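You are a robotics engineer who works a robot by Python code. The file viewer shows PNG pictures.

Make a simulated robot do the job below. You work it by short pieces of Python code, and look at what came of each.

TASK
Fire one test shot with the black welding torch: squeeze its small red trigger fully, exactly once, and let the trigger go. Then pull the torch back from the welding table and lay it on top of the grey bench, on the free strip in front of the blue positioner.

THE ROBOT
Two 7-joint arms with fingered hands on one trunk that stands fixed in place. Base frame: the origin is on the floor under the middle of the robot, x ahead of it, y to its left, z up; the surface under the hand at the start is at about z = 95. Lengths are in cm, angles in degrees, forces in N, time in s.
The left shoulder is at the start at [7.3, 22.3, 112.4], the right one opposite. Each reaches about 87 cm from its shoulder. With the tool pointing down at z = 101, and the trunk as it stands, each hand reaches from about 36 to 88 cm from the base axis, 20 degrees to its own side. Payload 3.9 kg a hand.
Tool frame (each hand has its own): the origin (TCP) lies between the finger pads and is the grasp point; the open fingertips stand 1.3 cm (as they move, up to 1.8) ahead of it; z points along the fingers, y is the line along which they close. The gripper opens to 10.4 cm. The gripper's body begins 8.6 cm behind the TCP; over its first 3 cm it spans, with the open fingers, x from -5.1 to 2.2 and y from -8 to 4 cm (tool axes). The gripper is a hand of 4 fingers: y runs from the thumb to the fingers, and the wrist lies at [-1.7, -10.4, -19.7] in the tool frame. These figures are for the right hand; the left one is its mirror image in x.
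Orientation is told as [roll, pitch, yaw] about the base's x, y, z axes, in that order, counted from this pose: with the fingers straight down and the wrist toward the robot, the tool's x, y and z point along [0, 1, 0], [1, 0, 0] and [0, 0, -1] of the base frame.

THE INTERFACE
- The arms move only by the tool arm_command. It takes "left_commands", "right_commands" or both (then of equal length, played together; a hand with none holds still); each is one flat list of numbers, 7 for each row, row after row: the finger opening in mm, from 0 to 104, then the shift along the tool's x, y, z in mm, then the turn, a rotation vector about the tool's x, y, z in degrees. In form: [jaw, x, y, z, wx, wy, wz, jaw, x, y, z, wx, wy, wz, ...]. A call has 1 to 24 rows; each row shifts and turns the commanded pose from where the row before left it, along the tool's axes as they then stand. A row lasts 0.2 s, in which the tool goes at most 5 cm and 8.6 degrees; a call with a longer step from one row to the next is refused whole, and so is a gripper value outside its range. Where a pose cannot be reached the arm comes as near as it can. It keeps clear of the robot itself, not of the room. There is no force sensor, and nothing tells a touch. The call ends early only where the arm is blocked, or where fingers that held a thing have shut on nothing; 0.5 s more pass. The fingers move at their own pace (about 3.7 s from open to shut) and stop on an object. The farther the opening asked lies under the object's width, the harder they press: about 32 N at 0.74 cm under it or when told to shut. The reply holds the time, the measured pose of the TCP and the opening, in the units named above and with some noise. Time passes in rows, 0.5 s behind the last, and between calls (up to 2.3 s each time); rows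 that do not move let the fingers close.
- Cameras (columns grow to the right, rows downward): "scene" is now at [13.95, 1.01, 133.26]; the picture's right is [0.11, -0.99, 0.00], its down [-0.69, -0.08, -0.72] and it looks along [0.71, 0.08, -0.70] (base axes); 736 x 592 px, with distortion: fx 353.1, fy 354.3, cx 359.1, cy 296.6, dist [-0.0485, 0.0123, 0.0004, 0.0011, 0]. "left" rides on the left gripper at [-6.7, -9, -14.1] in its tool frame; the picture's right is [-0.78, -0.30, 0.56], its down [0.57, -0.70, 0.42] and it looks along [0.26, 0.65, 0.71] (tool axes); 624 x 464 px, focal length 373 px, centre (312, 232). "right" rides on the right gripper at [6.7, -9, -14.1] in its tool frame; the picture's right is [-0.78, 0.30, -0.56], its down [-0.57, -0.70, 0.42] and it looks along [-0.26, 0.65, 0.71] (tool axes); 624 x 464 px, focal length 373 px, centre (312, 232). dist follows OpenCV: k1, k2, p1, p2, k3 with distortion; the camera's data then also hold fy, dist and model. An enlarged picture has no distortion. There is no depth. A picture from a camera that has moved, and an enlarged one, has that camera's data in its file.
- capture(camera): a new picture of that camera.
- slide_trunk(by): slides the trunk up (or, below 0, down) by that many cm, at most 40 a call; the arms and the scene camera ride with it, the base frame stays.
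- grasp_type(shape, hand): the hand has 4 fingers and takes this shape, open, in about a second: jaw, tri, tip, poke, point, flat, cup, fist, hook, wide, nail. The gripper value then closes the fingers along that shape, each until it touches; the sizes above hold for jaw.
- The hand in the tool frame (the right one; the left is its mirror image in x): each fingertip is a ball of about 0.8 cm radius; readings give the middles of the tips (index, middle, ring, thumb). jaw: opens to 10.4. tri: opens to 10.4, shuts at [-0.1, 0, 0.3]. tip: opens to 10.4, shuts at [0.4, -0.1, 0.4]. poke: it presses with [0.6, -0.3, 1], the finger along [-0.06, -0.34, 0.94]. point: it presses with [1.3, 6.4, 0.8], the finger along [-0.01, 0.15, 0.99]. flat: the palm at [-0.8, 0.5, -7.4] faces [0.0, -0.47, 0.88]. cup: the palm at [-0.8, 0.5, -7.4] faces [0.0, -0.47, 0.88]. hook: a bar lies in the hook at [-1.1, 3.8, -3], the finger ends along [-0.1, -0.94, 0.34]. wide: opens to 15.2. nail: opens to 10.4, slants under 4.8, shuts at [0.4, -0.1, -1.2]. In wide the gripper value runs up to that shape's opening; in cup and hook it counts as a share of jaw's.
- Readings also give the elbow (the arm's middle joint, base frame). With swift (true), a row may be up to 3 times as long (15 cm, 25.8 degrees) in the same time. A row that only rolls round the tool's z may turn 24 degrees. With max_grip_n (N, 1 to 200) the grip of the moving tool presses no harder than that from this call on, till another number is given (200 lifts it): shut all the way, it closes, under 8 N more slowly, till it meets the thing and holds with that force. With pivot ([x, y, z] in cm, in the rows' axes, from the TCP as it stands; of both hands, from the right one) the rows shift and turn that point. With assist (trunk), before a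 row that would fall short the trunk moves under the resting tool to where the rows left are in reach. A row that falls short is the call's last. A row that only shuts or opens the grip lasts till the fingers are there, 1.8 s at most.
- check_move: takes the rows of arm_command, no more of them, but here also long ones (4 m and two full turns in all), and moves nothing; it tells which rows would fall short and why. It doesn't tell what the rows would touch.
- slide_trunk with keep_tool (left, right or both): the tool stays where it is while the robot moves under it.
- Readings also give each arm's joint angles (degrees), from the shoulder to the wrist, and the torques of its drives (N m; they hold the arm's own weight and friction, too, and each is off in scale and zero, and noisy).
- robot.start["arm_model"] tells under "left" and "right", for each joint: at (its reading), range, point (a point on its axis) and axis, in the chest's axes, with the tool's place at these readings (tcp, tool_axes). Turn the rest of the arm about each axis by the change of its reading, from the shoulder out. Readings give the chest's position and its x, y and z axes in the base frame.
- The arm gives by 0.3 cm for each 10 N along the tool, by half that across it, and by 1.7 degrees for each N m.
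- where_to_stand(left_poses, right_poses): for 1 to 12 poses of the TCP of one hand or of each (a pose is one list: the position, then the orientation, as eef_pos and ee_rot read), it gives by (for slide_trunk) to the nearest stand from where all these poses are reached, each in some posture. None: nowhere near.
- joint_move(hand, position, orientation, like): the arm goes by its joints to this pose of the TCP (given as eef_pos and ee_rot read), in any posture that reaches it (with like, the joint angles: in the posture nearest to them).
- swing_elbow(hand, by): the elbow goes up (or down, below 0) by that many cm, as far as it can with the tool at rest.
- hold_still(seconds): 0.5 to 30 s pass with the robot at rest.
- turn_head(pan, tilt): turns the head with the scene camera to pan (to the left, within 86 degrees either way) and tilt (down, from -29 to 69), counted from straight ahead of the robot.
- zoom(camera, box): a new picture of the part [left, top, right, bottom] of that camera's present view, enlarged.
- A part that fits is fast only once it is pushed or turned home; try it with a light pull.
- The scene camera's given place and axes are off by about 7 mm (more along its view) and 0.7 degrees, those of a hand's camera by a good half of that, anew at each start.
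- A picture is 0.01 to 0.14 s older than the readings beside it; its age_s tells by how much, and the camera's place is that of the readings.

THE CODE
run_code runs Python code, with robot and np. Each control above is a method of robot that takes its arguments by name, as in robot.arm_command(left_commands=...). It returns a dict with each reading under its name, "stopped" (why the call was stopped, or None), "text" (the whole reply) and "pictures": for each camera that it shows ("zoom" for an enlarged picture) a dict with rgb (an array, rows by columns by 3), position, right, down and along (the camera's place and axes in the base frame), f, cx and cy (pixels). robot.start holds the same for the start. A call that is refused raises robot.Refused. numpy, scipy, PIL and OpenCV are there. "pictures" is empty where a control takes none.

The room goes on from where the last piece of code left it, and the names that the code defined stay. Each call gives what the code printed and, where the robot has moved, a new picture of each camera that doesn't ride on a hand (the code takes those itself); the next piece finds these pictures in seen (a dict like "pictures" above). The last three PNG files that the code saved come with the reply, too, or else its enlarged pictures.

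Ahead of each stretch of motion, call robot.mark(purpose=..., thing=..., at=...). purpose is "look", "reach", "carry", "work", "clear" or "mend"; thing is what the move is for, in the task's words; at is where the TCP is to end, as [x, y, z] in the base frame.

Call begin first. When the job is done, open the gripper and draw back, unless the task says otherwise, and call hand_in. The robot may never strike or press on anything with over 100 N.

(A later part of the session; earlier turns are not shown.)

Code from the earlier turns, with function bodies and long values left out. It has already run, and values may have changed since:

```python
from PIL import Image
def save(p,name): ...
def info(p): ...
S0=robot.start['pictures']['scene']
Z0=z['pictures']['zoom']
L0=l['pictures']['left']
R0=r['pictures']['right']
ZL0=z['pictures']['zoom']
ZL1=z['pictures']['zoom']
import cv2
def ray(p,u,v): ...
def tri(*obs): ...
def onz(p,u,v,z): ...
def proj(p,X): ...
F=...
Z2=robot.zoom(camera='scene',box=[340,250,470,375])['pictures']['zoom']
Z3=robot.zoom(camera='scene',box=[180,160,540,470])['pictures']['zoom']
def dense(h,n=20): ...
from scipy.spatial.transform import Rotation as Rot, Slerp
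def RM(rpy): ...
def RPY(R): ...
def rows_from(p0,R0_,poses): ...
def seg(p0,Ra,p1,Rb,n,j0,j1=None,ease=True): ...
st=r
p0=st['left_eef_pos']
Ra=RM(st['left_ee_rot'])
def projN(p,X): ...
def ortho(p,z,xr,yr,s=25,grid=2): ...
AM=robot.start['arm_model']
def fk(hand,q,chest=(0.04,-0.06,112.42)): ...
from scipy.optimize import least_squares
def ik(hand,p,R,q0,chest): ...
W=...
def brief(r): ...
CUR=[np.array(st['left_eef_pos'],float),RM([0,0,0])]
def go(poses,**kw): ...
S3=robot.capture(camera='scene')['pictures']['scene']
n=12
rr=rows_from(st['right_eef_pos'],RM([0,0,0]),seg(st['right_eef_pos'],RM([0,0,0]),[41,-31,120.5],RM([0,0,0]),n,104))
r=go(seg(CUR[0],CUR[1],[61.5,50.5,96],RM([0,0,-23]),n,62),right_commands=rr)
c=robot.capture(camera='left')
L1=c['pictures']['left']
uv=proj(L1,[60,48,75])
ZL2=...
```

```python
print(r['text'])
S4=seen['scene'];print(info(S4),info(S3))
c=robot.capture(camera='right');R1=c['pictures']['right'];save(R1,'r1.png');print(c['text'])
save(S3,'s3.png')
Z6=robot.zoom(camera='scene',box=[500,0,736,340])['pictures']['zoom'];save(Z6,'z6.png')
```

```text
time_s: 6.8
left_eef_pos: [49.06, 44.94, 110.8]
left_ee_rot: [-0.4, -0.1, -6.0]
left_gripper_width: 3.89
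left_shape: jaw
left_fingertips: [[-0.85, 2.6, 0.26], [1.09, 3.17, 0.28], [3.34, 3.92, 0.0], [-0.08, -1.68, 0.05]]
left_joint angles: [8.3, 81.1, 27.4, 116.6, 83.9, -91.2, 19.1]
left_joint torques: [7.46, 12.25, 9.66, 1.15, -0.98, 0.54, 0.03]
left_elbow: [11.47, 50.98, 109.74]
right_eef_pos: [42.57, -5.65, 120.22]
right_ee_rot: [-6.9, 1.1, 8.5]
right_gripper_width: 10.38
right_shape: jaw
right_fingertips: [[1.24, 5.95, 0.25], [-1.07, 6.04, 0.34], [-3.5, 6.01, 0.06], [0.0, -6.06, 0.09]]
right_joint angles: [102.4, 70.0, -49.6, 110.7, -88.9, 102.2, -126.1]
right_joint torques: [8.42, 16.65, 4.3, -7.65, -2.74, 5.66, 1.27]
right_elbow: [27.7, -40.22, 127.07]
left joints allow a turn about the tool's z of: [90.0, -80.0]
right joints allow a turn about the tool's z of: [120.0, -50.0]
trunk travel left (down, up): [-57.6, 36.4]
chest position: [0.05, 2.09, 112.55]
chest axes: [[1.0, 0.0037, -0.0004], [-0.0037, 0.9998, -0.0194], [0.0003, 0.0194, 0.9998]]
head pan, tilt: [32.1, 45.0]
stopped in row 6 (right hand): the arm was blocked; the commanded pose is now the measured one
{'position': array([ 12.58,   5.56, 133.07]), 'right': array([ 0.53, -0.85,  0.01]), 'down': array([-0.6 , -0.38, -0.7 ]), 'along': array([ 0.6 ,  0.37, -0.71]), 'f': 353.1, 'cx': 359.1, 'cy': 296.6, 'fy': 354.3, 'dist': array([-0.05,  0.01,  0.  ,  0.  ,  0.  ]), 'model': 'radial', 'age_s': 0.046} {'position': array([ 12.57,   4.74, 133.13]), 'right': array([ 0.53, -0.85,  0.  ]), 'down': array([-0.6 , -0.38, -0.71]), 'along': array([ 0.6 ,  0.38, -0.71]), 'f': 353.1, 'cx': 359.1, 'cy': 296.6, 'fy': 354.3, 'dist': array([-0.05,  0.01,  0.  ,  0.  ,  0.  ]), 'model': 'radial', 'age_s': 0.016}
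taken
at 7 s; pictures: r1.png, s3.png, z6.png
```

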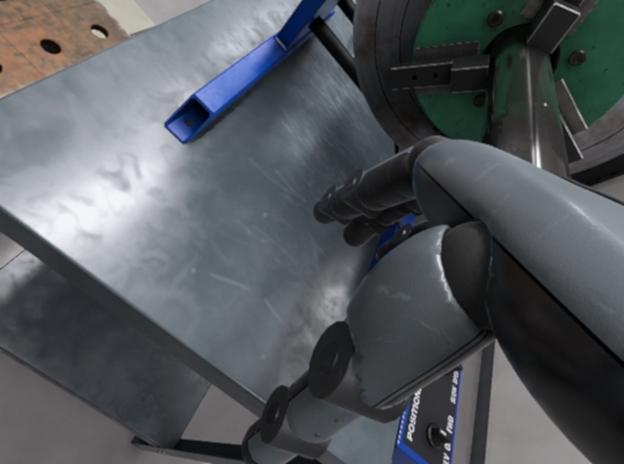

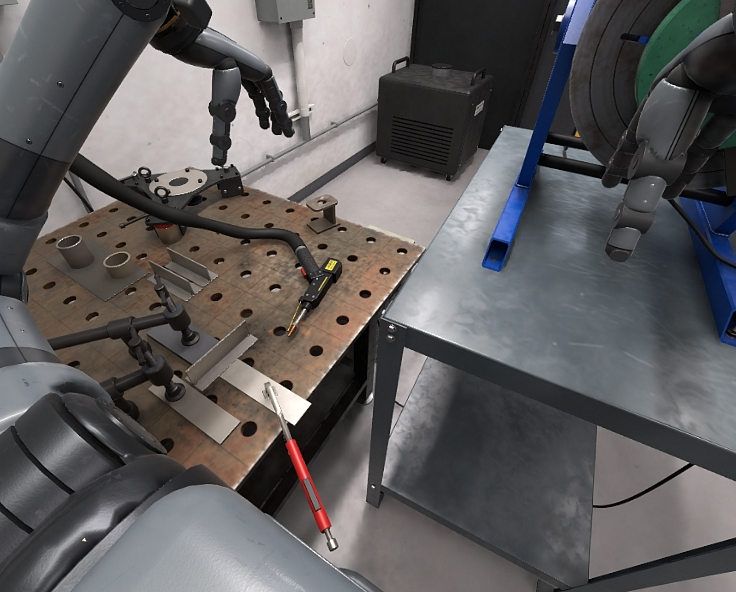

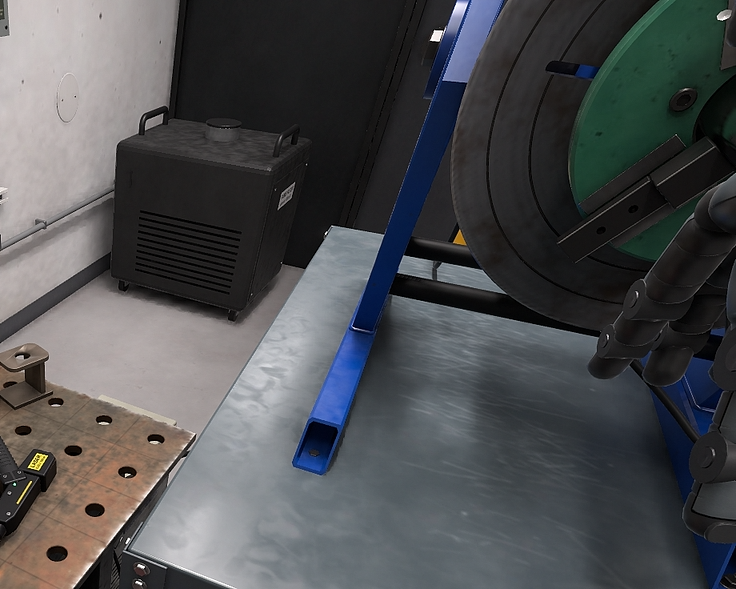

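```python
def crop(p,box,s,name):
    im=Image.fromarray(np.asarray(p['rgb']).astype(np.uint8)).crop(box);im.resize((im.width*s,im.height*s),Image.BICUBIC).save(name)
crop(S0,(400,0,620,180),4,'a.png');crop(R0,(404,0,624,200),4,'b.png');crop(R1,(404,0,624,200),4,'c.png')
print('chuck bolt',tri((R0,486,23),(R1,495,19),(Z6,683,100)))
print('jaw hole',tri((R0,416,93),(R1,415,77),(Z6,601,229)))
for x in (40,44,48,52,56): 
    o,d=ray(S0,542,98);X=o+d*(x-o[0])/d[0];o,d2=ray(S0,513,98);X2=o+d2*(x-o[0])/d2[0];print(X,np.linalg.norm(X-X2))
print('foot',tri((R0,173,178),(R1,164,124),(S0,334,257),(Z6,292,465),(S3,482,266)))
print('foot',tri((R0,196,191),(R1,184,143),(S0,351,257),(Z6,325,475),(S3,500,271),(L0,604,54)))
```

```text
chuck bolt (array([ 74.4 ,  -4.08, 126.59]), [0.93, 0.83, 1.75])
jaw hole (array([ 76.13,  -4.4 , 117.43]), [1.16, 0.61, 1.55])
[ 40.    -7.94 126.95] 1.8216346838779172
[ 44.    -9.31 125.98] 2.1013482629762543
[ 48.   -10.68 125.01] 2.381061842074589
[ 52.   -12.06 124.04] 2.660775421172926
[ 56.   -13.43 123.07] 2.9404890002712643
foot (array([67.36, 11.84, 91.04]), [0.66, 0.22, 0.18, 0.25, 0.25])
foot (array([68.32,  8.56, 90.36]), [0.75, 0.11, 0.37, 0.05, 0.29, 0.42])
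at 7 s; pictures: a.png, b.png, c.png
```

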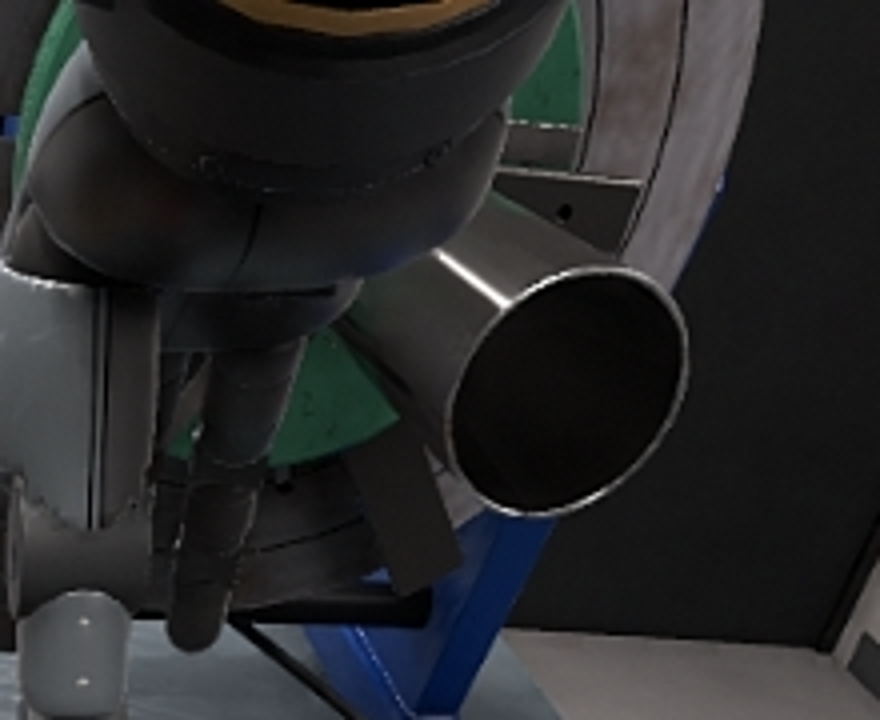

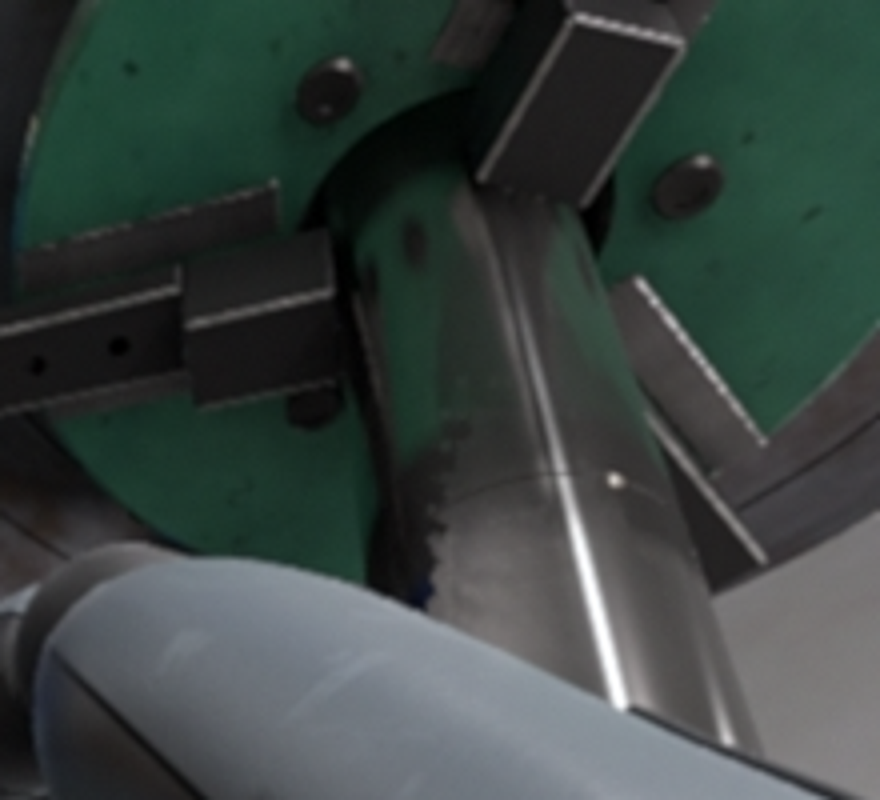

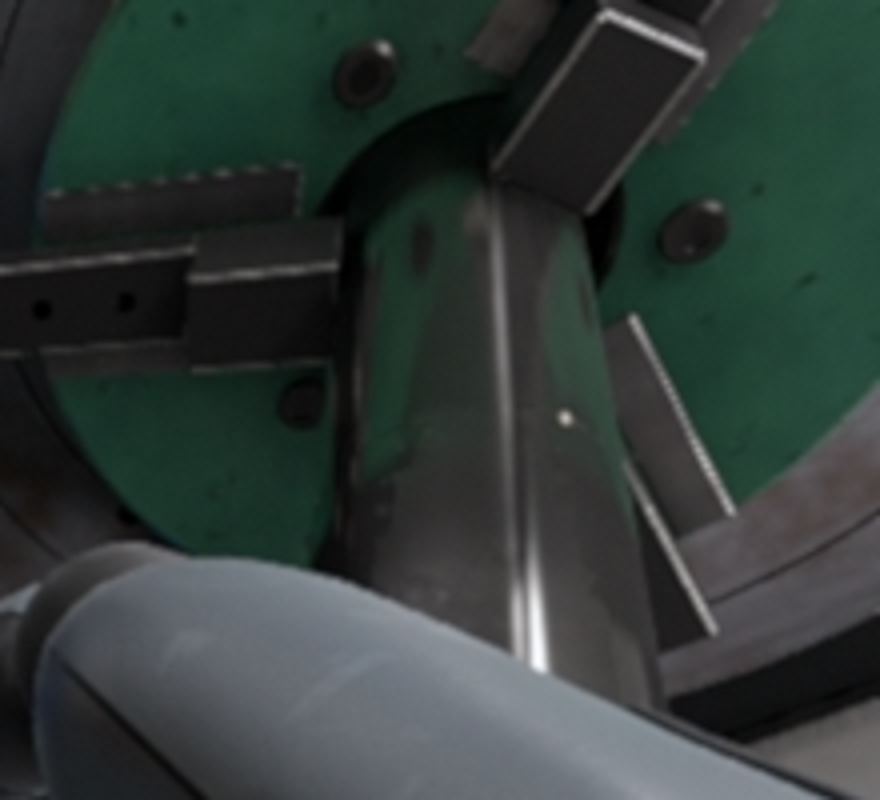

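```python
from scipy.interpolate import CubicSpline, PchipInterpolator
def path(pts,rpys,n,jaw):
    pts=np.array(pts,float);rpys=np.array(rpys,float)
    d=np.r_[0,np.cumsum(np.maximum(np.linalg.norm(np.diff(pts,axis=0),axis=1),0.3*np.linalg.norm(np.diff(rpys,axis=0),axis=1)))];d/=d[-1]
    P=PchipInterpolator(d,pts);A=PchipInterpolator(d,rpys);o=[]
    for i in range(1,n+1):
        t=i/n;s=3*t*t-2*t**3
        o.append((jaw(s) if callable(jaw) else jaw,P(s),RM(A(s))))
    return o
pr=r['right_eef_pos'];ar=r['right_ee_rot']
P1=path([pr,[39.5,-4.3,119.5],[36.5,-6,110]],[ar,[-4,0,6],[0,0,0]],8,104)
P2=path([[36.5,-6,110],[35,-33,108]],[[0,0,0],[0,0,0]],12,104)
print(robot.check_move(right_commands=rows_from(pr,RM(ar),P1+P2))['text'])
```

```text
right hand would fall short: row 15, 16, 17, 18, 19 (row 15: joint 4 at its end (1 is at the shoulder); short by 3.2 cm and 0.0 degrees; another posture of the arm reaches the last pose; with assist the robot looks for a place from which the rows are in reach)
right fingertips at the last pose, as now bent (base frame): [[39.4, -31.8, 105.9], [39.4, -34.1, 105.6], [39.1, -36.5, 105.9], [27.5, -32.2, 106.0]]
at 7 s; pictures: scene
```

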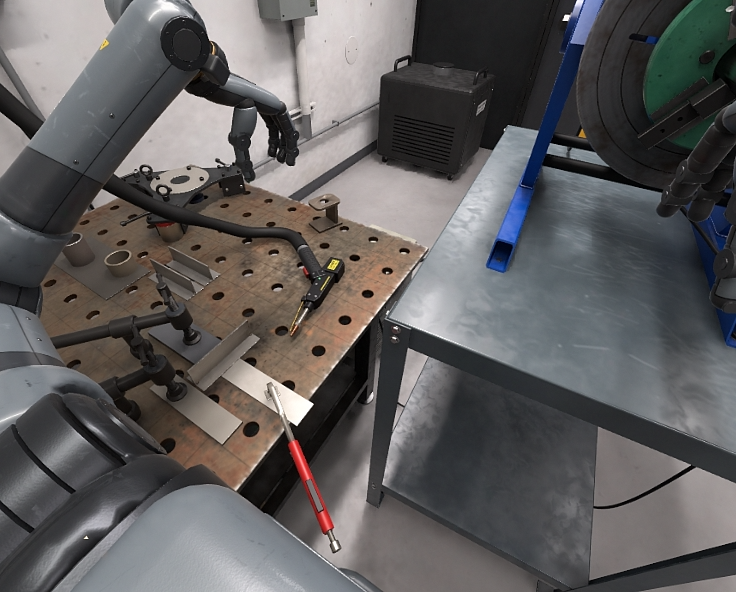

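```python
P1=path([pr,[39.5,-4.3,119.5],[38,-7,107]],[ar,[-4,0,6],[0,0,0]],9,104)
robot.mark(purpose='mend',thing='right hand off the pipe of the blue positioner',at=[38,-7,107])
r2=robot.arm_command(right_commands=rows_from(pr,RM(ar),P1));print(r2['text'])
robot.mark(purpose='look',thing='blue positioner and the free strip of the grey bench',at=[38,-7,107])
r2=robot.turn_head(pan=-8,tilt=28);print(r2['text'])
R2=robot.capture(camera='right')['pictures']['right'];save(R2,'r2.png')
```

```text
time_s: 9.6
left_eef_pos: [49.1, 44.34, 111.08]
left_ee_rot: [0.0, 0.0, -5.9]
left_gripper_width: 5.9
left_shape: jaw
left_fingertips: [[-1.02, 3.89, 0.42], [1.18, 3.89, 0.39], [3.34, 3.92, 0.0], [0.01, -3.88, 0.28]]
left_joint angles: [6.9, 79.6, 29.2, 114.6, 83.6, -91.5, 16.4]
left_joint torques: [7.42, 12.1, 9.4, 1.47, -0.9, 0.69, 0.14]
left_elbow: [11.13, 50.86, 109.09]
right_eef_pos: [38.15, -6.92, 106.65]
right_ee_rot: [3.7, 0.0, -3.4]
right_gripper_width: 10.38
right_shape: jaw
right_fingertips: [[1.24, 5.95, 0.25], [-1.07, 6.04, 0.34], [-3.49, 5.91, 0.11], [0.0, -6.06, 0.09]]
right_joint angles: [91.5, 75.4, -53.1, 134.4, -95.5, 92.2, -95.0]
right_joint torques: [11.41, 2.75, 6.29, -3.86, -0.17, -0.11, 0.07]
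right_elbow: [26.49, -42.92, 123.16]
right joints allow a turn about the tool's z of: [300.0, -60.0]
trunk travel left (down, up): [-57.6, 36.4]
chest position: [-0.0, 0.01, 112.34]
chest axes: [[1.0, 0.0002, -0.0001], [-0.0002, 1.0, 0.0001], [0.0001, -0.0001, 1.0]]
head pan, tilt: [32.1, 45.0]
time_s: 11.1
left_eef_pos: [49.12, 44.35, 111.06]
left_ee_rot: [0.0, 0.0, -5.9]
left_gripper_width: 5.9
left_shape: jaw
left_fingertips: [[-1.02, 3.89, 0.42], [1.18, 3.89, 0.39], [3.34, 3.92, 0.0], [0.01, -3.88, 0.28]]
left_joint angles: [6.9, 79.6, 29.2, 114.6, 83.6, -91.5, 16.4]
left_joint torques: [7.63, 13.13, 9.47, 1.51, -0.85, 0.69, 0.12]
left_elbow: [11.13, 50.86, 109.09]
right_eef_pos: [38.16, -6.9, 106.68]
right_ee_rot: [3.7, 0.0, -3.4]
right_gripper_width: 10.38
right_shape: jaw
right_fingertips: [[1.24, 5.95, 0.25], [-1.07, 6.04, 0.34], [-3.49, 5.91, 0.11], [0.0, -6.06, 0.09]]
right_joint angles: [91.5, 75.3, -53.1, 134.4, -95.5, 92.2, -95.1]
right_joint torques: [11.17, 3.19, 6.24, -3.32, -0.13, -0.19, 0.05]
right_elbow: [26.49, -42.92, 123.16]
trunk travel left (down, up): [-57.6, 36.4]
chest position: [-0.0, 0.02, 112.34]
chest axes: [[1.0, 0.0, -0.0001], [0.0, 1.0, -0.0001], [0.0001, 0.0001, 1.0]]
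head pan, tilt: [-8.1, 28.0]
at 11 s; pictures: scene, r2.png
```

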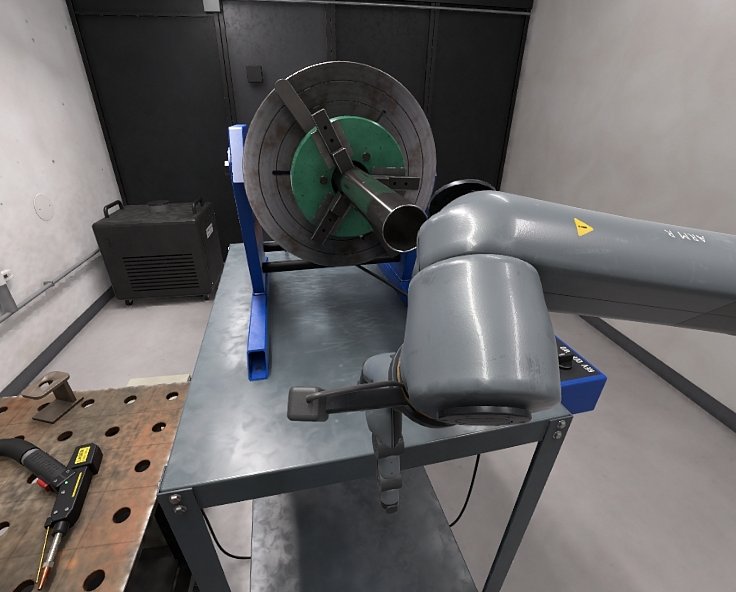

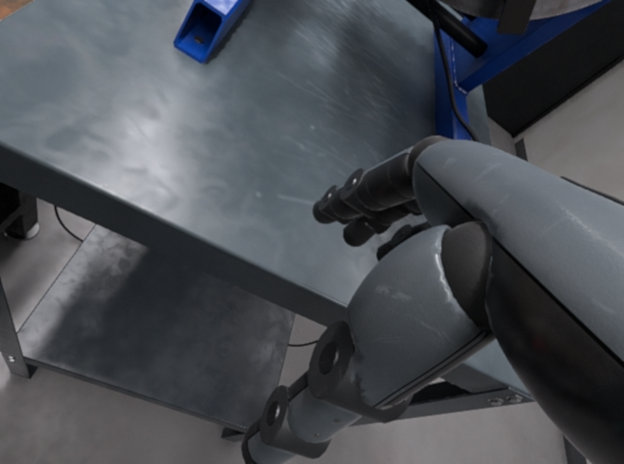

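```python
S5=seen['scene'];print(info(S5))
print('pipe end',tri((S0,542,98),(S5,405,228)))
print('bolt',tri((R0,486,23),(S5,331,149)) , tri((R0,576,46),(S5,367,156)), tri((R0,483,101),(S5,324,180),(Z6,683,100)))
print('jaw hole before/after',tri((S0,541,53),(S5,404,182)),tri((R0,414,91),(Z6,601,229)))
print('foot',tri((R2,175,44),(S5,251,380),(R0,173,178),(S0,334,257),(S3,482,266)),tri((R2,203,64),(S5,268,379),(R0,196,191),(S0,351,257),(L0,604,54)))
for p,uv in [(S0,(253,337)),(S0,(668,350)),(S0,(322,123)),(S0,(529,263)),(S0,(547,264)),(S5,(159,493)),(S5,(572,413)),(S3,(381,317)),(R2,(0,144)),(R2,(340,304))]: print(uv,onz(p,*uv,90.5))
RC=[np.array(r2['right_eef_pos']),RM(r2['right_ee_rot'])]
for tgt in ([41,-30,105],[42,-31,106]):
    P2=path([RC[0],[41,-18,105.5],tgt],[r2['right_ee_rot'],[2,0,-2],[0,0,0]],11,104)
    print(robot.check_move(right_commands=rows_from(*RC,P2))['text'])
    print(ik('right',np.array(tgt),RM([0,0,0]),r2['right_joint angles'],np.array([0,0,112.4])))
```

```text
{'position': array([ 14.98,  -1.41, 135.93]), 'right': array([-0.14, -0.99,  0.  ]), 'down': array([-0.47,  0.07, -0.88]), 'along': array([ 0.87, -0.12, -0.47]), 'f': 353.1, 'cx': 359.1, 'cy': 296.6, 'fy': 354.3, 'dist': array([-0.05,  0.01,  0.  ,  0.  ,  0.  ]), 'model': 'radial', 'age_s': 0.034}
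pipe end (array([ 51.96, -11.93, 124.15]), [0.14, 0.14])
bolt (array([ 72.1 ,  -4.58, 129.26]), [1.57, 1.57]) (array([ 71.94, -10.64, 130.48]), [0.86, 0.86]) (array([ 56.03,  -2.28, 128.2 ]), [0.6, 1.22, 1.75])
jaw hole before/after (array([ 81.68, -19.7 , 123.52]), [0.38, 0.38]) (array([ 76.93,  -4.42, 116.85]), [1.21, 1.21])
foot (array([65.71, 11.34, 93.02]), [0.89, 0.37, 0.42, 0.42, 0.82]) (array([68.16,  8.52, 90.98]), [0.99, 0.09, 0.8, 0.18, 0.81])
(253, 337) [46.92 21.42 90.5 ]
(668, 350) [ 51.39 -42.79  90.5 ]
(322, 123) [145.32  29.28  90.5 ]
(529, 263) [ 70.8  -25.92  90.5 ]
(547, 264) [ 70.91 -29.41  90.5 ]
(159, 493) [47.22 21.52 90.5 ]
(572, 413) [ 52.46 -43.55  90.5 ]
(381, 317) [46.67 21.95 90.5 ]
(0, 144) [47.14 15.67 90.5 ]
(340, 304) [ 49.64 -17.03  90.5 ]
every row is in reach
right fingertips at the last pose, as now bent (base frame): [[46.8, -28.8, 104.8], [46.9, -31.1, 104.7], [46.8, -33.5, 105.0], [34.9, -29.9, 105.0]]
(array([  91.41,  129.82,  -77.88,  133.39,  -81.15,   59.82, -152.71]), np.float64(0.004545456324013374))
every row is in reach
right fingertips at the last pose, as now bent (base frame): [[47.8, -29.8, 105.8], [47.9, -32.1, 105.7], [47.8, -34.5, 106.0], [35.9, -30.9, 106.0]]
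(array([  91.39,  128.55,  -77.41,  130.13,  -79.95,   60.66, -154.91]), np.float64(0.004387308080523351))
at 11 s; pictures: scene
```

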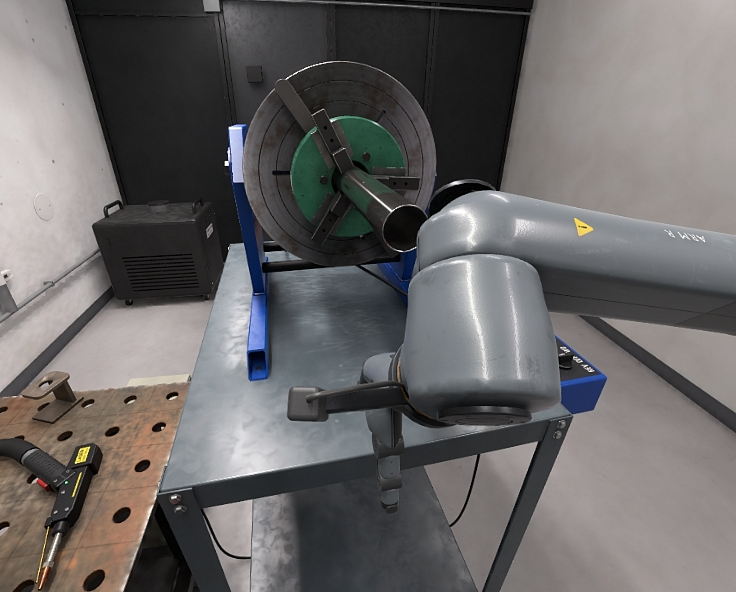

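```python
def go(poses,**kw):
    rows=rows_from(CUR[0],CUR[1],poses)
    r=robot.arm_command(left_commands=rows,**kw)
    if r['stopped']: CUR[0]=np.array(r['left_eef_pos'],float);CUR[1]=RM(r['left_ee_rot'])
    else: CUR[0]=np.array(poses[-1][1],float);CUR[1]=poses[-1][2]
    brief(r);return r
CUR=[np.array([49.11,44.345,111.07]),RM([0,0,-5.9])]
robot.mark(purpose='reach',thing='red trigger of the black welding torch',at=[62,50.5,92])
robot.turn_head(pan=32,tilt=45)
n=12
P2=path([RC[0],[40.5,-18,105.5],[41,-28,105]],[r2['right_ee_rot'],[2,0,-2],[0,0,0]],n,104)
r=go(seg(CUR[0],CUR[1],[62,50.5,92],RM([0,0,-23]),n,62),right_commands=rows_from(*RC,P2))
L2=robot.capture(camera='left')['pictures']['left'];save(L2,'l2.png');RL2=r
def zoomat(cam,P,X,hw):
    H,W=P['rgb'].shape[:2];uv=proj(P,X);hh=hw*H/W
    u=min(max(uv[0],hw),W-hw);v=min(max(uv[1],hh),H-hh)
    return robot.zoom(camera=cam,box=[int(u-hw),int(v-hh),int(u+hw),int(v+hh)])['pictures']['zoom']
ZL3=zoomat('left',L2,[62,49,75],110);save(ZL3,'zl3.png')
```

```text
stopped None
time_s 15.2
left_eef_pos [61.93, 50.54, 91.84]
left_ee_rot [-0.1, -0.2, -22.9]
left_gripper_width 5.9
left_fingertips [[-1.02, 3.89, 0.42], [1.18, 3.89, 0.39], [3.34, 3.92, 0.0], [0.01, -3.88, 0.28]]
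left_joint angles [27.9, 65.7, -4.9, 78.6, 79.3, -73.1, -23.0]
left_joint torques [12.72, 14.27, 9.56, 4.64, -0.59, 0.7, 0.11]
left_elbow [19.43, 47.35, 103.56]
right_eef_pos [40.84, -27.94, 105.09]
chest position [-0.0, 0.02, 112.32]
at 15 s; pictures: scene, l2.png, zl3.png
```

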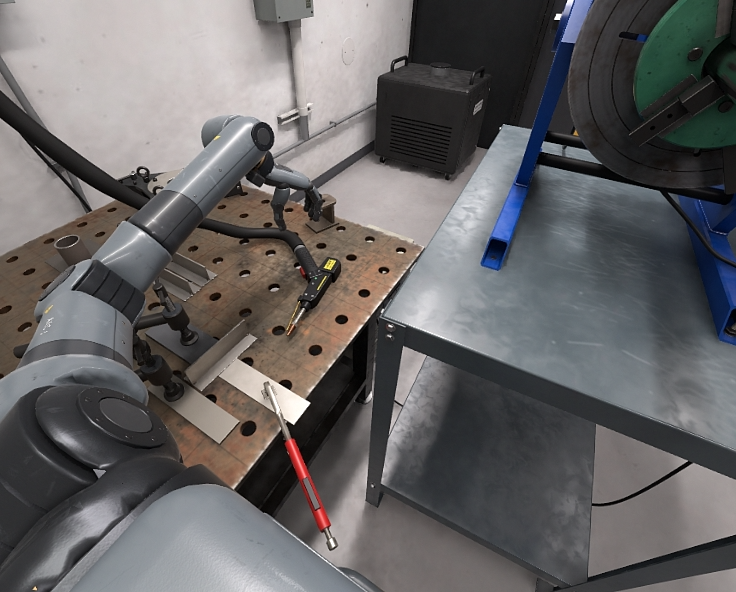

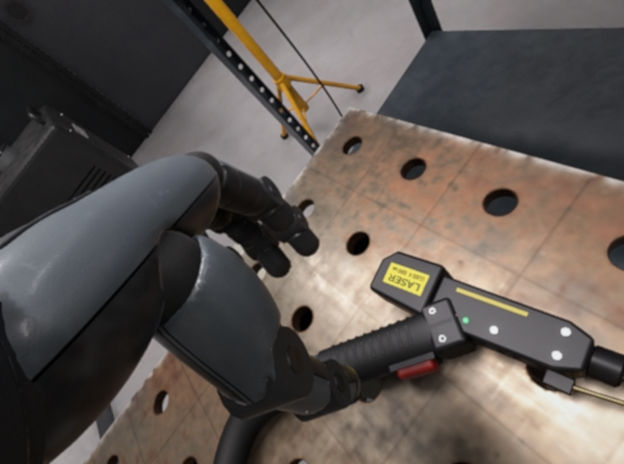

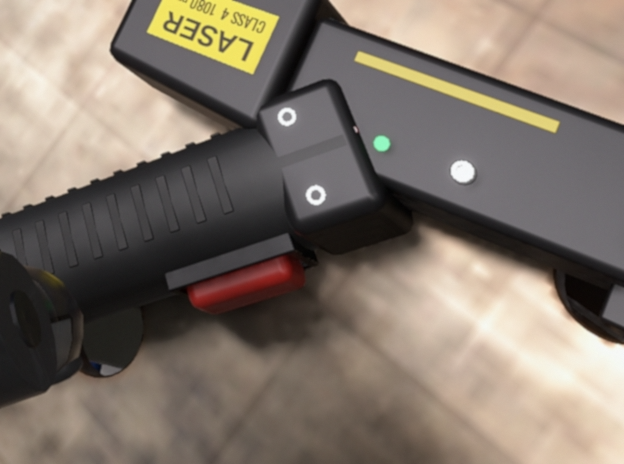

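```python
S6=seen['scene']
ZT=robot.zoom(camera='left',box=[240,205,344,283])['pictures']['zoom']
def tips(r):
    R=RM(r['left_ee_rot']);return np.array(r['left_eef_pos'])+np.array(r['left_fingertips'])@R.T
def draw(p,pts,name,rad=0.8):
    im=np.asarray(p['rgb']).astype(np.uint8).copy()
    for X in pts:
        uv=proj(p,X);d=(np.array(X)-p['position'])@p['along']
        cv2.circle(im,(int(round(uv[0])),int(round(uv[1]))),int(round(p['f']*rad/d)),(0,255,0),1)
    Image.fromarray(im).save(name)
draw(ZT,tips(r),'zt.png')
Z7=robot.zoom(camera='scene',box=[240,180,400,345])['pictures']['zoom'];draw(Z7,tips(r),'z7.png')
ZL4=robot.zoom(camera='left',box=[324,175,624,400])['pictures']['zoom'];save(ZL4,'zl4.png')
```

```text
at 15 s; pictures: zt.png, z7.png, zl4.png
```

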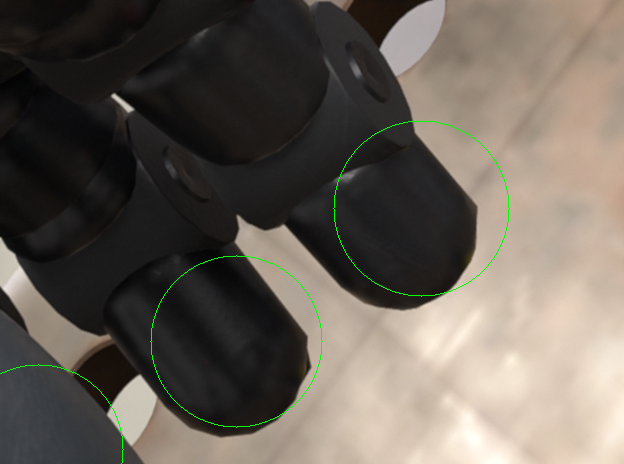

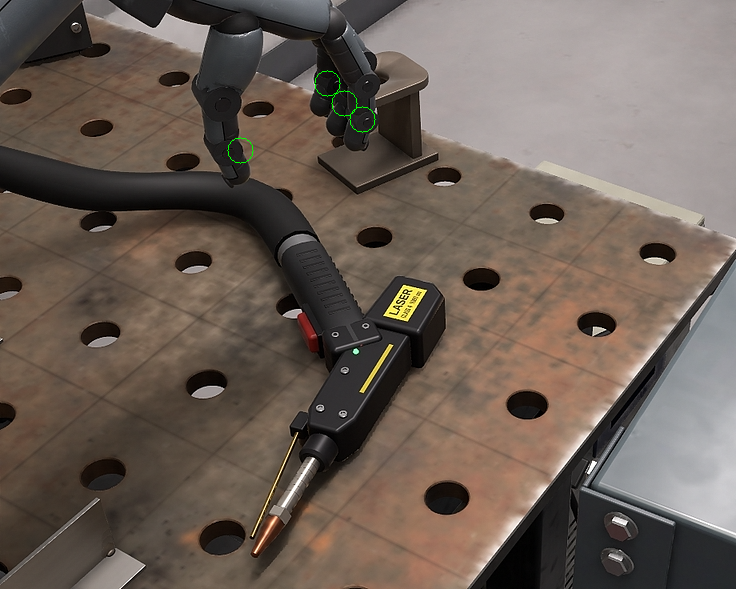

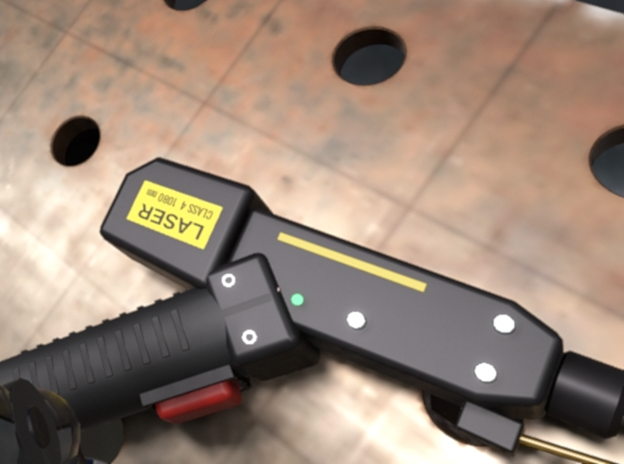

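```python
OBS=[]
def add(cam,p,d):
    for k,uv in d.items(): OBS.append((cam,p,k,np.array(uv,float)))
keys=['led','s1','s2','s3','h1','h2','tip','wire','y1','y2']
add('s',Z0,{k:F[k][0] for k in keys});add('l',ZL0,{k:F[k][1] for k in keys})
add('s',Z2,dict(led=(393,300),s1=(374,322),s2=(332.5,364),s3=(361,379),h1=(370,273),h2=(411.5,269),tip=(212,536),wire=(213,512)))
add('s',Z7,dict(led=(356,351.5),s1=(345,370),s2=(320,408),s3=(343,413.5),h1=(335,334.5),h2=(365.5,325.5),tip=(253,556)))
add('l',ZL1,dict(led=(473,234),s1=(525,286.5),h1=(394.5,258),h2=(403,175.5)))
add('l',ZL3,dict(led=(381.5,143.5),s1=(462.5,171.5),h1=(316,195),h2=(287,117),y1=(357,56),y2=(558,127)))
add('l',ZL4,dict(led=(297,300),s1=(356,320),s2=(485.5,372),s3=(504,323.5),h1=(249.5,337),h2=(228.5,280),y1=(279,236),y2=(426,288)))
HO=[]
def addh(cam,p,l):
    for uv in l:
        X=onz(p,*uv,72.5);ij=np.round((X[:2]-[56,36])/10.3);HO.append((cam,p,ij,np.array(uv,float)))
addh('s',Z0,[(537,362),(607,219),(165,329),(350,75),(506.5,87),(665,100),(99,178),(452,538),(42,497),(45,52)])
addh('s',Z2,[(608,420),(192,301),(441,156),(475,521),(175,502),(46,386),(77,211),(206,143),(574,238),(680,168),(548,94)])
addh('s',Z7,[(527,405),(447,497),(597,324),(658,253),(547,213),(481,279),(374,237),(444,176),(206,384),(103,473),(100,334),(193,262)])
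addh('l',ZL0,[(553,169.5),(448,29),(239.5,354),(121,84)])
addh('l',L0,[(537.5,373),(394,180),(419,214),(372.5,246),(353,211),(402.5,442)])
addh('l',ZL4,[(369.5,56),(76,141)]);addh('l',L2,[(413.5,168.5),(352,145),(303,318.5),(162,402)])
FT=[('l',ZT,tips(r)[0],(398,232)),('l',ZT,tips(r)[1],(228,358)),('s',Z7,tips(r)[0],(356,139)),('s',Z7,tips(r)[1],(338,123)),('s',Z7,tips(r)[2],(322,104)),('s',Z7,tips(r)[3],(236,172))]
def corr(p,c):
    A=np.array([p['right'],p['down'],p['along']]).T;B=A@Rot.from_rotvec(c[3:],degrees=True).as_matrix()
    q=dict(p);q['position']=p['position']+A@c[:3];q['right'],q['down'],q['along']=B.T;return q
def BA(fixsp=None):
    ks=sorted({o[2] for o in OBS});X0=[tri(*[(o[1],*o[3]) for o in OBS if o[2]==k])[0] for k in ks]
    def f(x):
        C={'s':x[:6],'l':x[6:12]};g=x[12:17];P=dict(zip(ks,x[17:].reshape(-1,3)));res=[x[:3]/0.7,x[3:6]/0.7,x[6:9]/0.4,x[9:12]/0.4]
        for cam,p,k,uv in OBS: res.append((projN(corr(p,C[cam]),P[k])-uv)/p['f']/0.002)
        a=np.radians(g[3]);M=np.array([[np.cos(a),-np.sin(a)],[np.sin(a),np.cos(a)]])
        for cam,p,ij,uv in HO: res.append((projN(corr(p,C[cam]),np.r_[g[:2]+M@ij*g[4],g[2]])-uv)/p['f']/0.002)
        for cam,p,X,uv in FT: res.append((projN(corr(p,C[cam]),X)-uv)/p['f']/(0.006 if cam=='l' else 0.003))
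        if fixsp: res.append([(g[4]-fixsp)/0.005])
        return np.concatenate(res)
    s=least_squares(f,np.r_[np.zeros(12),56,36,72.5,0,10.2,np.ravel(X0)],loss='soft_l1')
    x=s.x;print('cost',s.cost,len(s.fun),'scene',x[:6],'left',x[6:12],'grid',x[12:17])
    return {'s':x[:6],'l':x[6:12]},x[12:17],dict(zip(ks,x[17:].reshape(-1,3)))
C,G,PT=BA();print(PT)
C,G,PT=BA(10);print(PT)
```

```text
cost 11.89290092224134 228 scene [-0.36 -0.45 -1.92  0.3   0.7   0.06] left [ 0.11 -0.07 -1.25  0.46  0.39  0.19] grid [54.86 34.96 75.06  0.06  9.99]
{'h1': array([60.61, 47.75, 78.67]), 'h2': array([62.43, 46.52, 78.68]), 'led': array([60.14, 45.69, 78.44]), 's1': array([58.21, 45.16, 78.49]), 's2': array([54.5 , 44.34, 78.5 ]), 's3': array([54.84, 42.78, 78.5 ]), 'tip': array([43.72, 41.21, 76.87]), 'wire': array([44.74, 42.2 , 76.85]), 'y1': array([62.  , 44.09, 78.41]), 'y2': array([57.13, 43.02, 78.4 ])}
cost 12.005246453015978 229 scene [-0.38 -0.41 -1.92  0.32  0.72  0.07] left [ 0.09 -0.05 -1.23  0.48  0.41  0.2 ] grid [54.89 34.97 75.    0.03 10.  ]
{'h1': array([60.65, 47.77, 78.62]), 'h2': array([62.47, 46.54, 78.64]), 'led': array([60.17, 45.7 , 78.4 ]), 's1': array([58.24, 45.17, 78.45]), 's2': array([54.53, 44.36, 78.46]), 's3': array([54.86, 42.79, 78.46]), 'tip': array([43.74, 41.23, 76.81]), 'wire': array([44.76, 42.22, 76.79]), 'y1': array([62.03, 44.1 , 78.37]), 'y2': array([57.16, 43.03, 78.36])}
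at 15 s; pictures: none, as the robot has not moved
```

```python
cl=lambda p:corr(p,C['l']);cs=lambda p:corr(p,C['s'])
Z8=zoomat('scene',cs(S6),[62,50,77],61)
a=ortho(cl(ZL4),76.8,(52,72),(39,58),s=36,grid=1);b=ortho(cl(ZL0),76.8,(52,72),(39,58),s=36,grid=1);Image.fromarray(np.hstack([a,b])).save('o1.png')
a=ortho(cl(ZL4),78.6,(52,72),(39,58),s=36,grid=1);b=ortho(cs(Z8),76.8,(52,72),(39,58),s=36,grid=1);Image.fromarray(np.hstack([a,b])).save('o2.png')
crop(Z8,(280,200,480,380),4,'z8.png')
```

```text
at 15 s; pictures: o1.png, o2.png, z8.png
```

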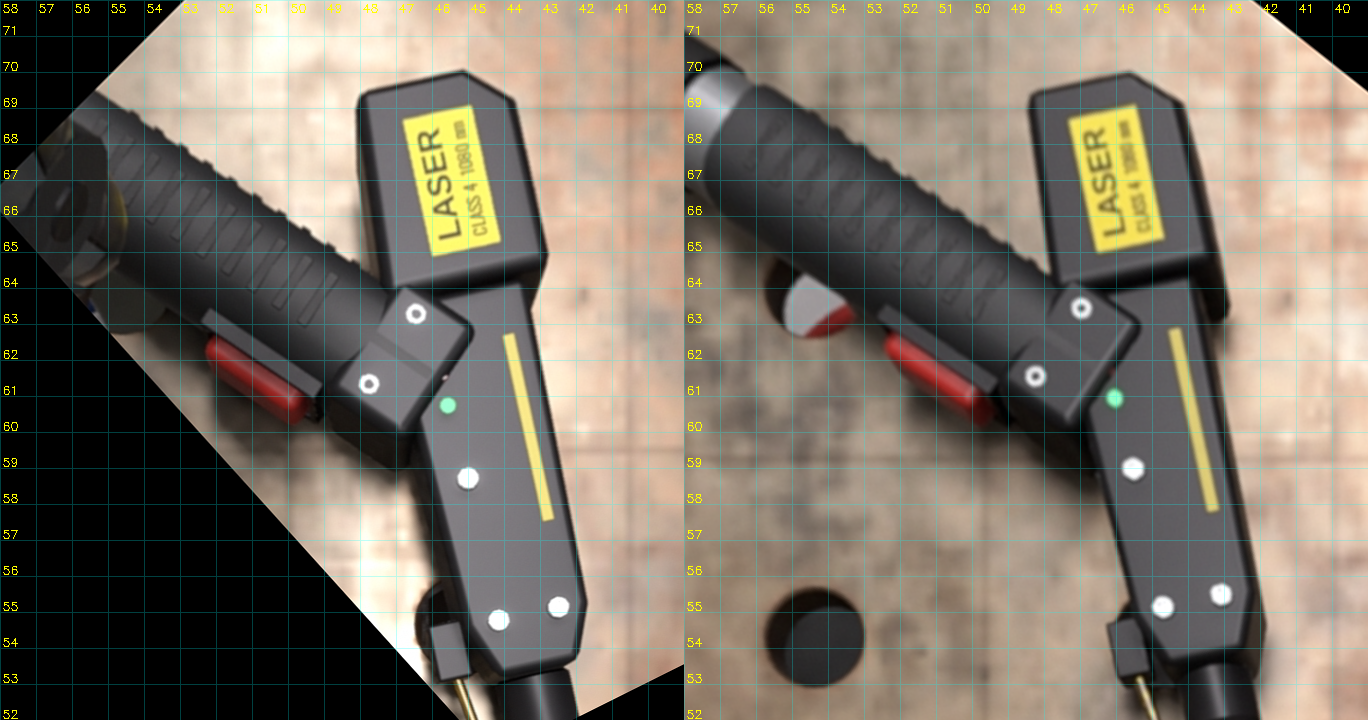

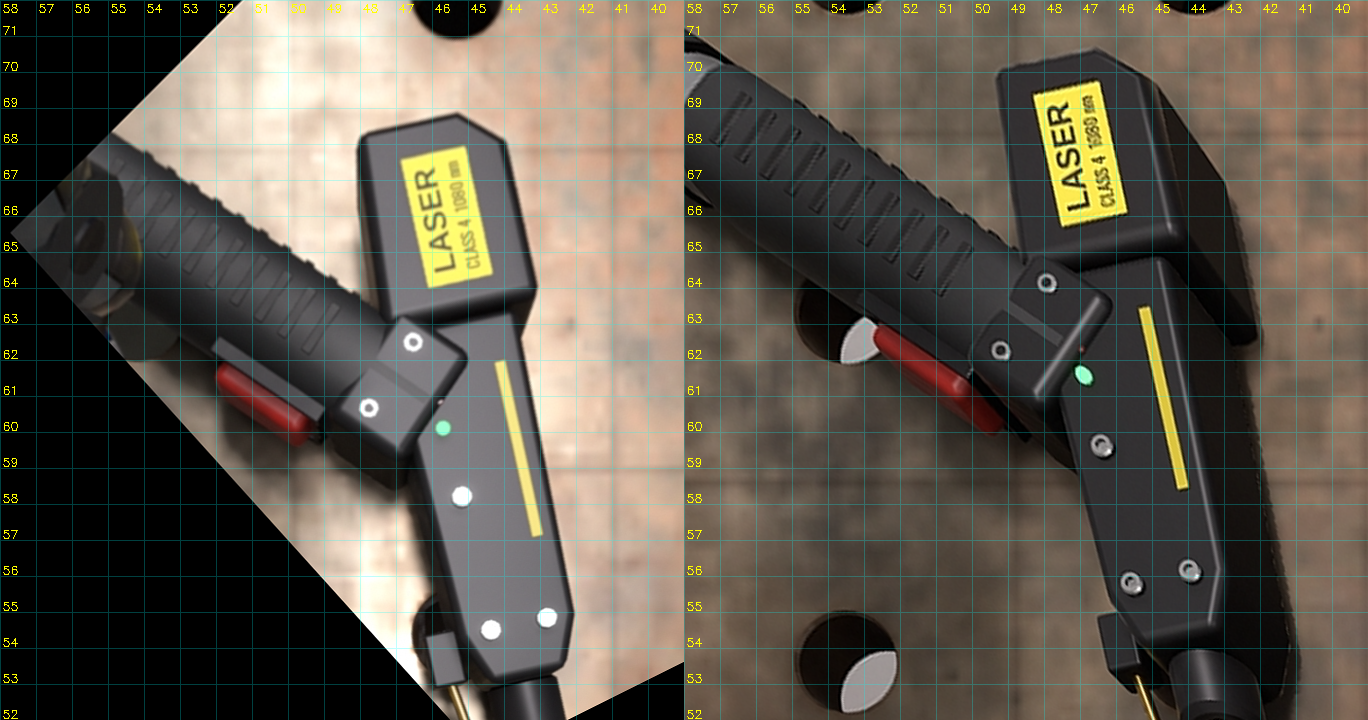

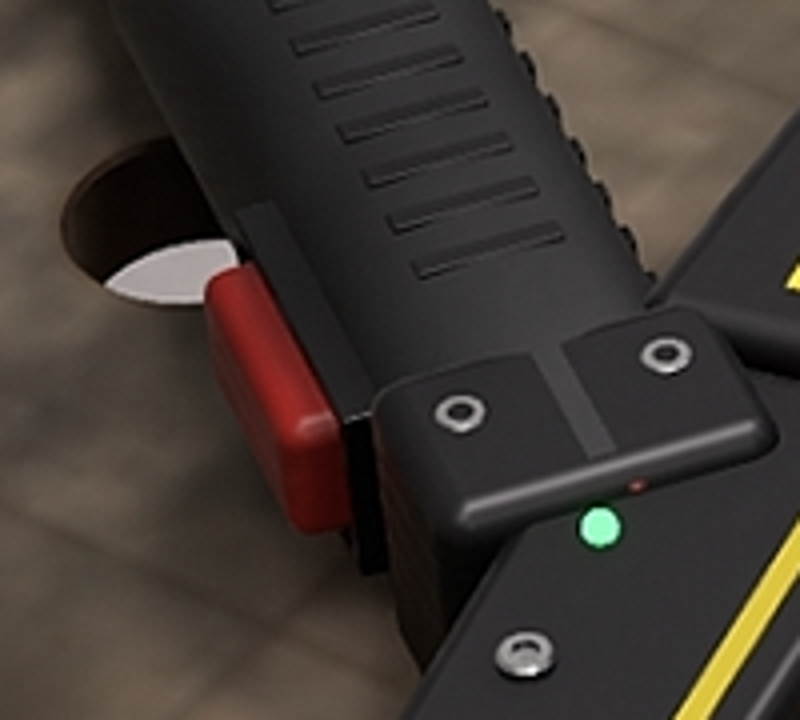

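```python
robot.mark(purpose='reach',thing='red trigger of the black welding torch',at=[63.8,51.2,77.1])
r=robot.grasp_type(shape='tip',hand='left');brief(r)
L3=robot.capture(camera='left')['pictures']['left'];save(L3,'l3.png')
Z9=robot.zoom(camera='scene',box=[235,145,357,243])['pictures']['zoom'];draw(cs(Z9),tips(r),'z9.png')
```

```text
stopped None
time_s 16.1
left_eef_pos [61.9, 50.55, 91.88]
left_ee_rot [-0.1, -0.2, -22.9]
left_gripper_width 9.82
left_fingertips [[-1.21, 5.67, 0.24], [1.11, -0.36, -4.17], [3.0, -0.66, -5.23], [-0.04, -5.87, 0.06]]
left_joint angles [27.8, 65.8, -4.8, 78.8, 79.3, -73.1, -22.9]
left_joint torques [12.83, 14.07, 9.42, 4.34, -0.58, 0.5, 0.08]
left_elbow [19.43, 47.35, 103.56]
right_eef_pos [40.84, -27.93, 105.1]
chest position [-0.0, 0.02, 112.32]
at 16 s; pictures: scene, l3.png, z9.png
```

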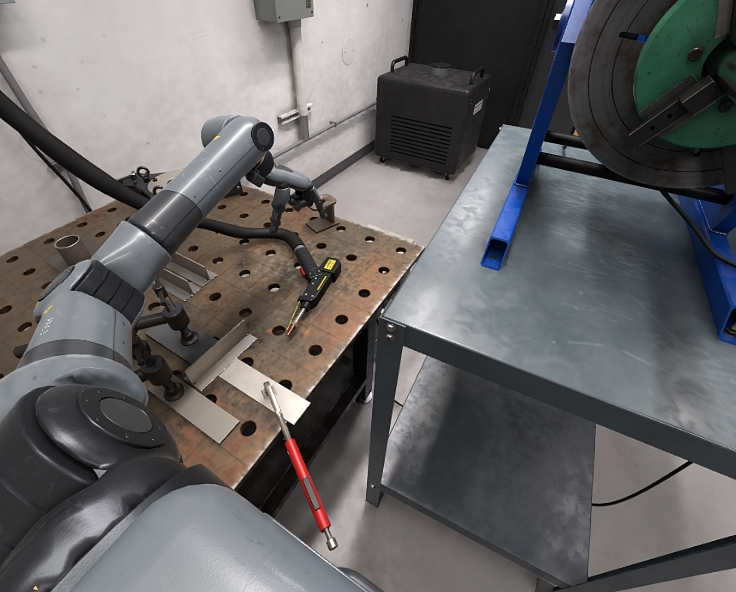

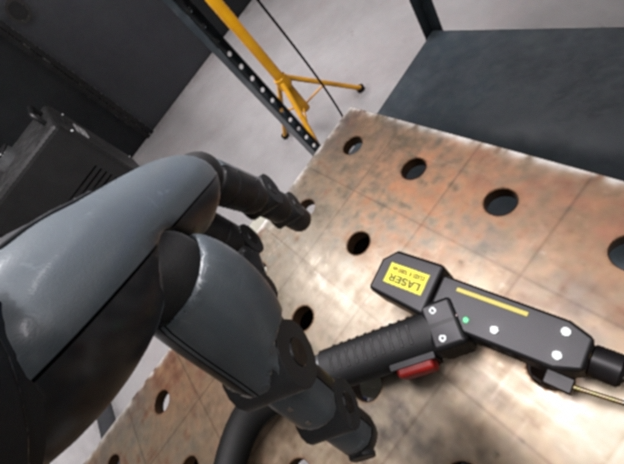

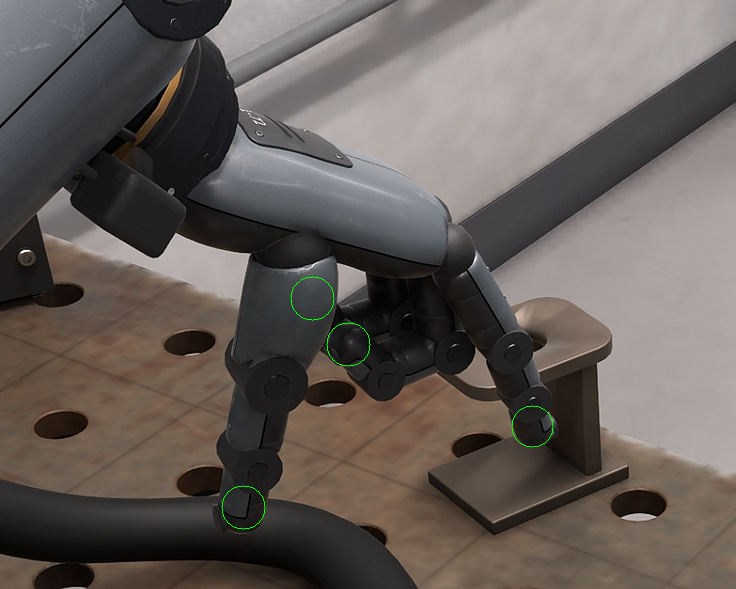

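```python
def ontool(p,u,v,r,x):
    R=RM(r['left_ee_rot']);o,d=ray(p,u,v);o=R.T@(o-np.array(r['left_eef_pos']));d=R.T@d;return o+d*(x-o[0])/d[0]
for uv,x in [((385,381),0.4),((455,354),0.3),((380,400),1.1),((512,353),-2),((536,402),-1.9),((257,472),-0.9),((279,388),-1.2)]: print(uv,ontool(cs(Z9),*uv,r,x))
hd=np.array([0.563,0.826,0]);hn=np.array([0.826,-0.563,0]);T0=np.array([61.25,51.05,76.8])
def stz(X): X=np.array(X)-T0;return np.stack([X@hd,X@hn,X[...,2]],-1)
# trigger corners: near-top, near-bottom, far-top
z8=lambda u,v:(280+u/4,200+v/4)
for a,b in [((288,432),(295,277)),((298,528),(302,288)),((212,280),(192,303))]:
    X,e=tri((cs(Z8),*z8(*a)),(cl(ZL3),*b));print(X,stz(X),e)
for a,b in [((345,418),(295,251)),((236,209),(170,289)),((415,272),(229,213)),((562,236),(212,158))]:
    X,e=tri((cs(Z8),*z8(*a)),(cl(ZL3),*b));print('plate/rib',X,stz(X),e)
```

```text
(385, 381) [ 0.4   0.57 -2.68]
(455, 354) [ 0.3   3.48 -2.86]
(380, 400) [ 1.1   0.59 -1.54]
(512, 353) [-2.    4.62 -3.6 ]
(536, 402) [-1.9   5.52 -1.2 ]
(257, 472) [-0.9  -5.41 -1.72]
(279, 388) [-1.2  -4.17 -4.8 ]
[60.21 49.77 77.74] [-1.64 -0.14  0.94] [0.05, 0.05]
[60.42 50.   76.17] [-1.34 -0.09 -0.63] [0.03, 0.03]
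[62.05 52.18 77.42] [1.38 0.03 0.62] [0.01, 0.01]
plate/rib [60.52 49.24 77.96] [-1.91  0.41  1.16] [0.04, 0.04]
plate/rib [62.55 52.2  78.  ] [1.68 0.42 1.2 ] [0.02, 0.02]
plate/rib [62.23 49.54 78.56] [-0.69  1.66  1.76] [0.01, 0.01]
plate/rib [63.56 48.66 78.48] [-0.67  3.25  1.68] [0.01, 0.01]
at 16 s; pictures: none, as the robot has not moved
```

```python
Rt=RM([0,0,-18.5]);PTg=T0+1.0*hd+2.05*hn+0.5*Rt[:,0];PTg[2]=77.25;print(PTg)
r=go(seg(CUR[0],CUR[1],PTg+[0,0,4],Rt,8,60))
print(stz(tips(r)))
L4=robot.capture(camera='left')['pictures']['left'];RL4=r
ZL5=zoomat('left',cl(L4),[62.5,50,78],135);draw(cl(ZL5),list(tips(r)[[0,3]])+list(tips(r)[[0,3]]-[0,0,4]),'zl5.png')
Z10=zoomat('scene',cs(S6),[63,50,79],61);draw(cs(Z10),list(tips(r)[[0,3]])+list(tips(r)[[0,3]]-[0,0,4]),'z10.png')
print({k:proj(cl(ZL5),PT[k]) for k in ['led','s1','h1','h2']})
```

```text
[63.66 51.2  77.25]
stopped None
time_s 18.2
left_eef_pos [63.47, 51.28, 81.21]
left_ee_rot [-0.3, 0.1, -18.5]
left_gripper_width 6.07
left_fingertips [[-1.01, 3.68, 0.41], [1.03, -0.34, -4.53], [3.03, -0.64, -5.43], [-0.04, -3.91, 0.32]]
left_joint angles [27.0, 57.6, -10.0, 69.3, 73.3, -62.7, -25.7]
left_joint torques [13.51, 12.67, 8.92, 5.08, -0.61, 0.61, 0.08]
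left_elbow [20.66, 45.31, 100.21]
right_eef_pos [40.84, -27.93, 105.1]
chest position [0.01, 0.01, 112.32]
[[ 1.47  5.52  4.  ]
 [ 2.36  1.1   8.94]
 [ 4.21  0.27  9.83]
 [ 0.34 -2.05  4.1 ]]
{'led': array([506.59, 143.95]), 's1': array([601.99, 177.99]), 'h1': array([422.94, 200.97]), 'h2': array([399.91, 111.42])}
at 18 s; pictures: scene, zl5.png, z10.png
```

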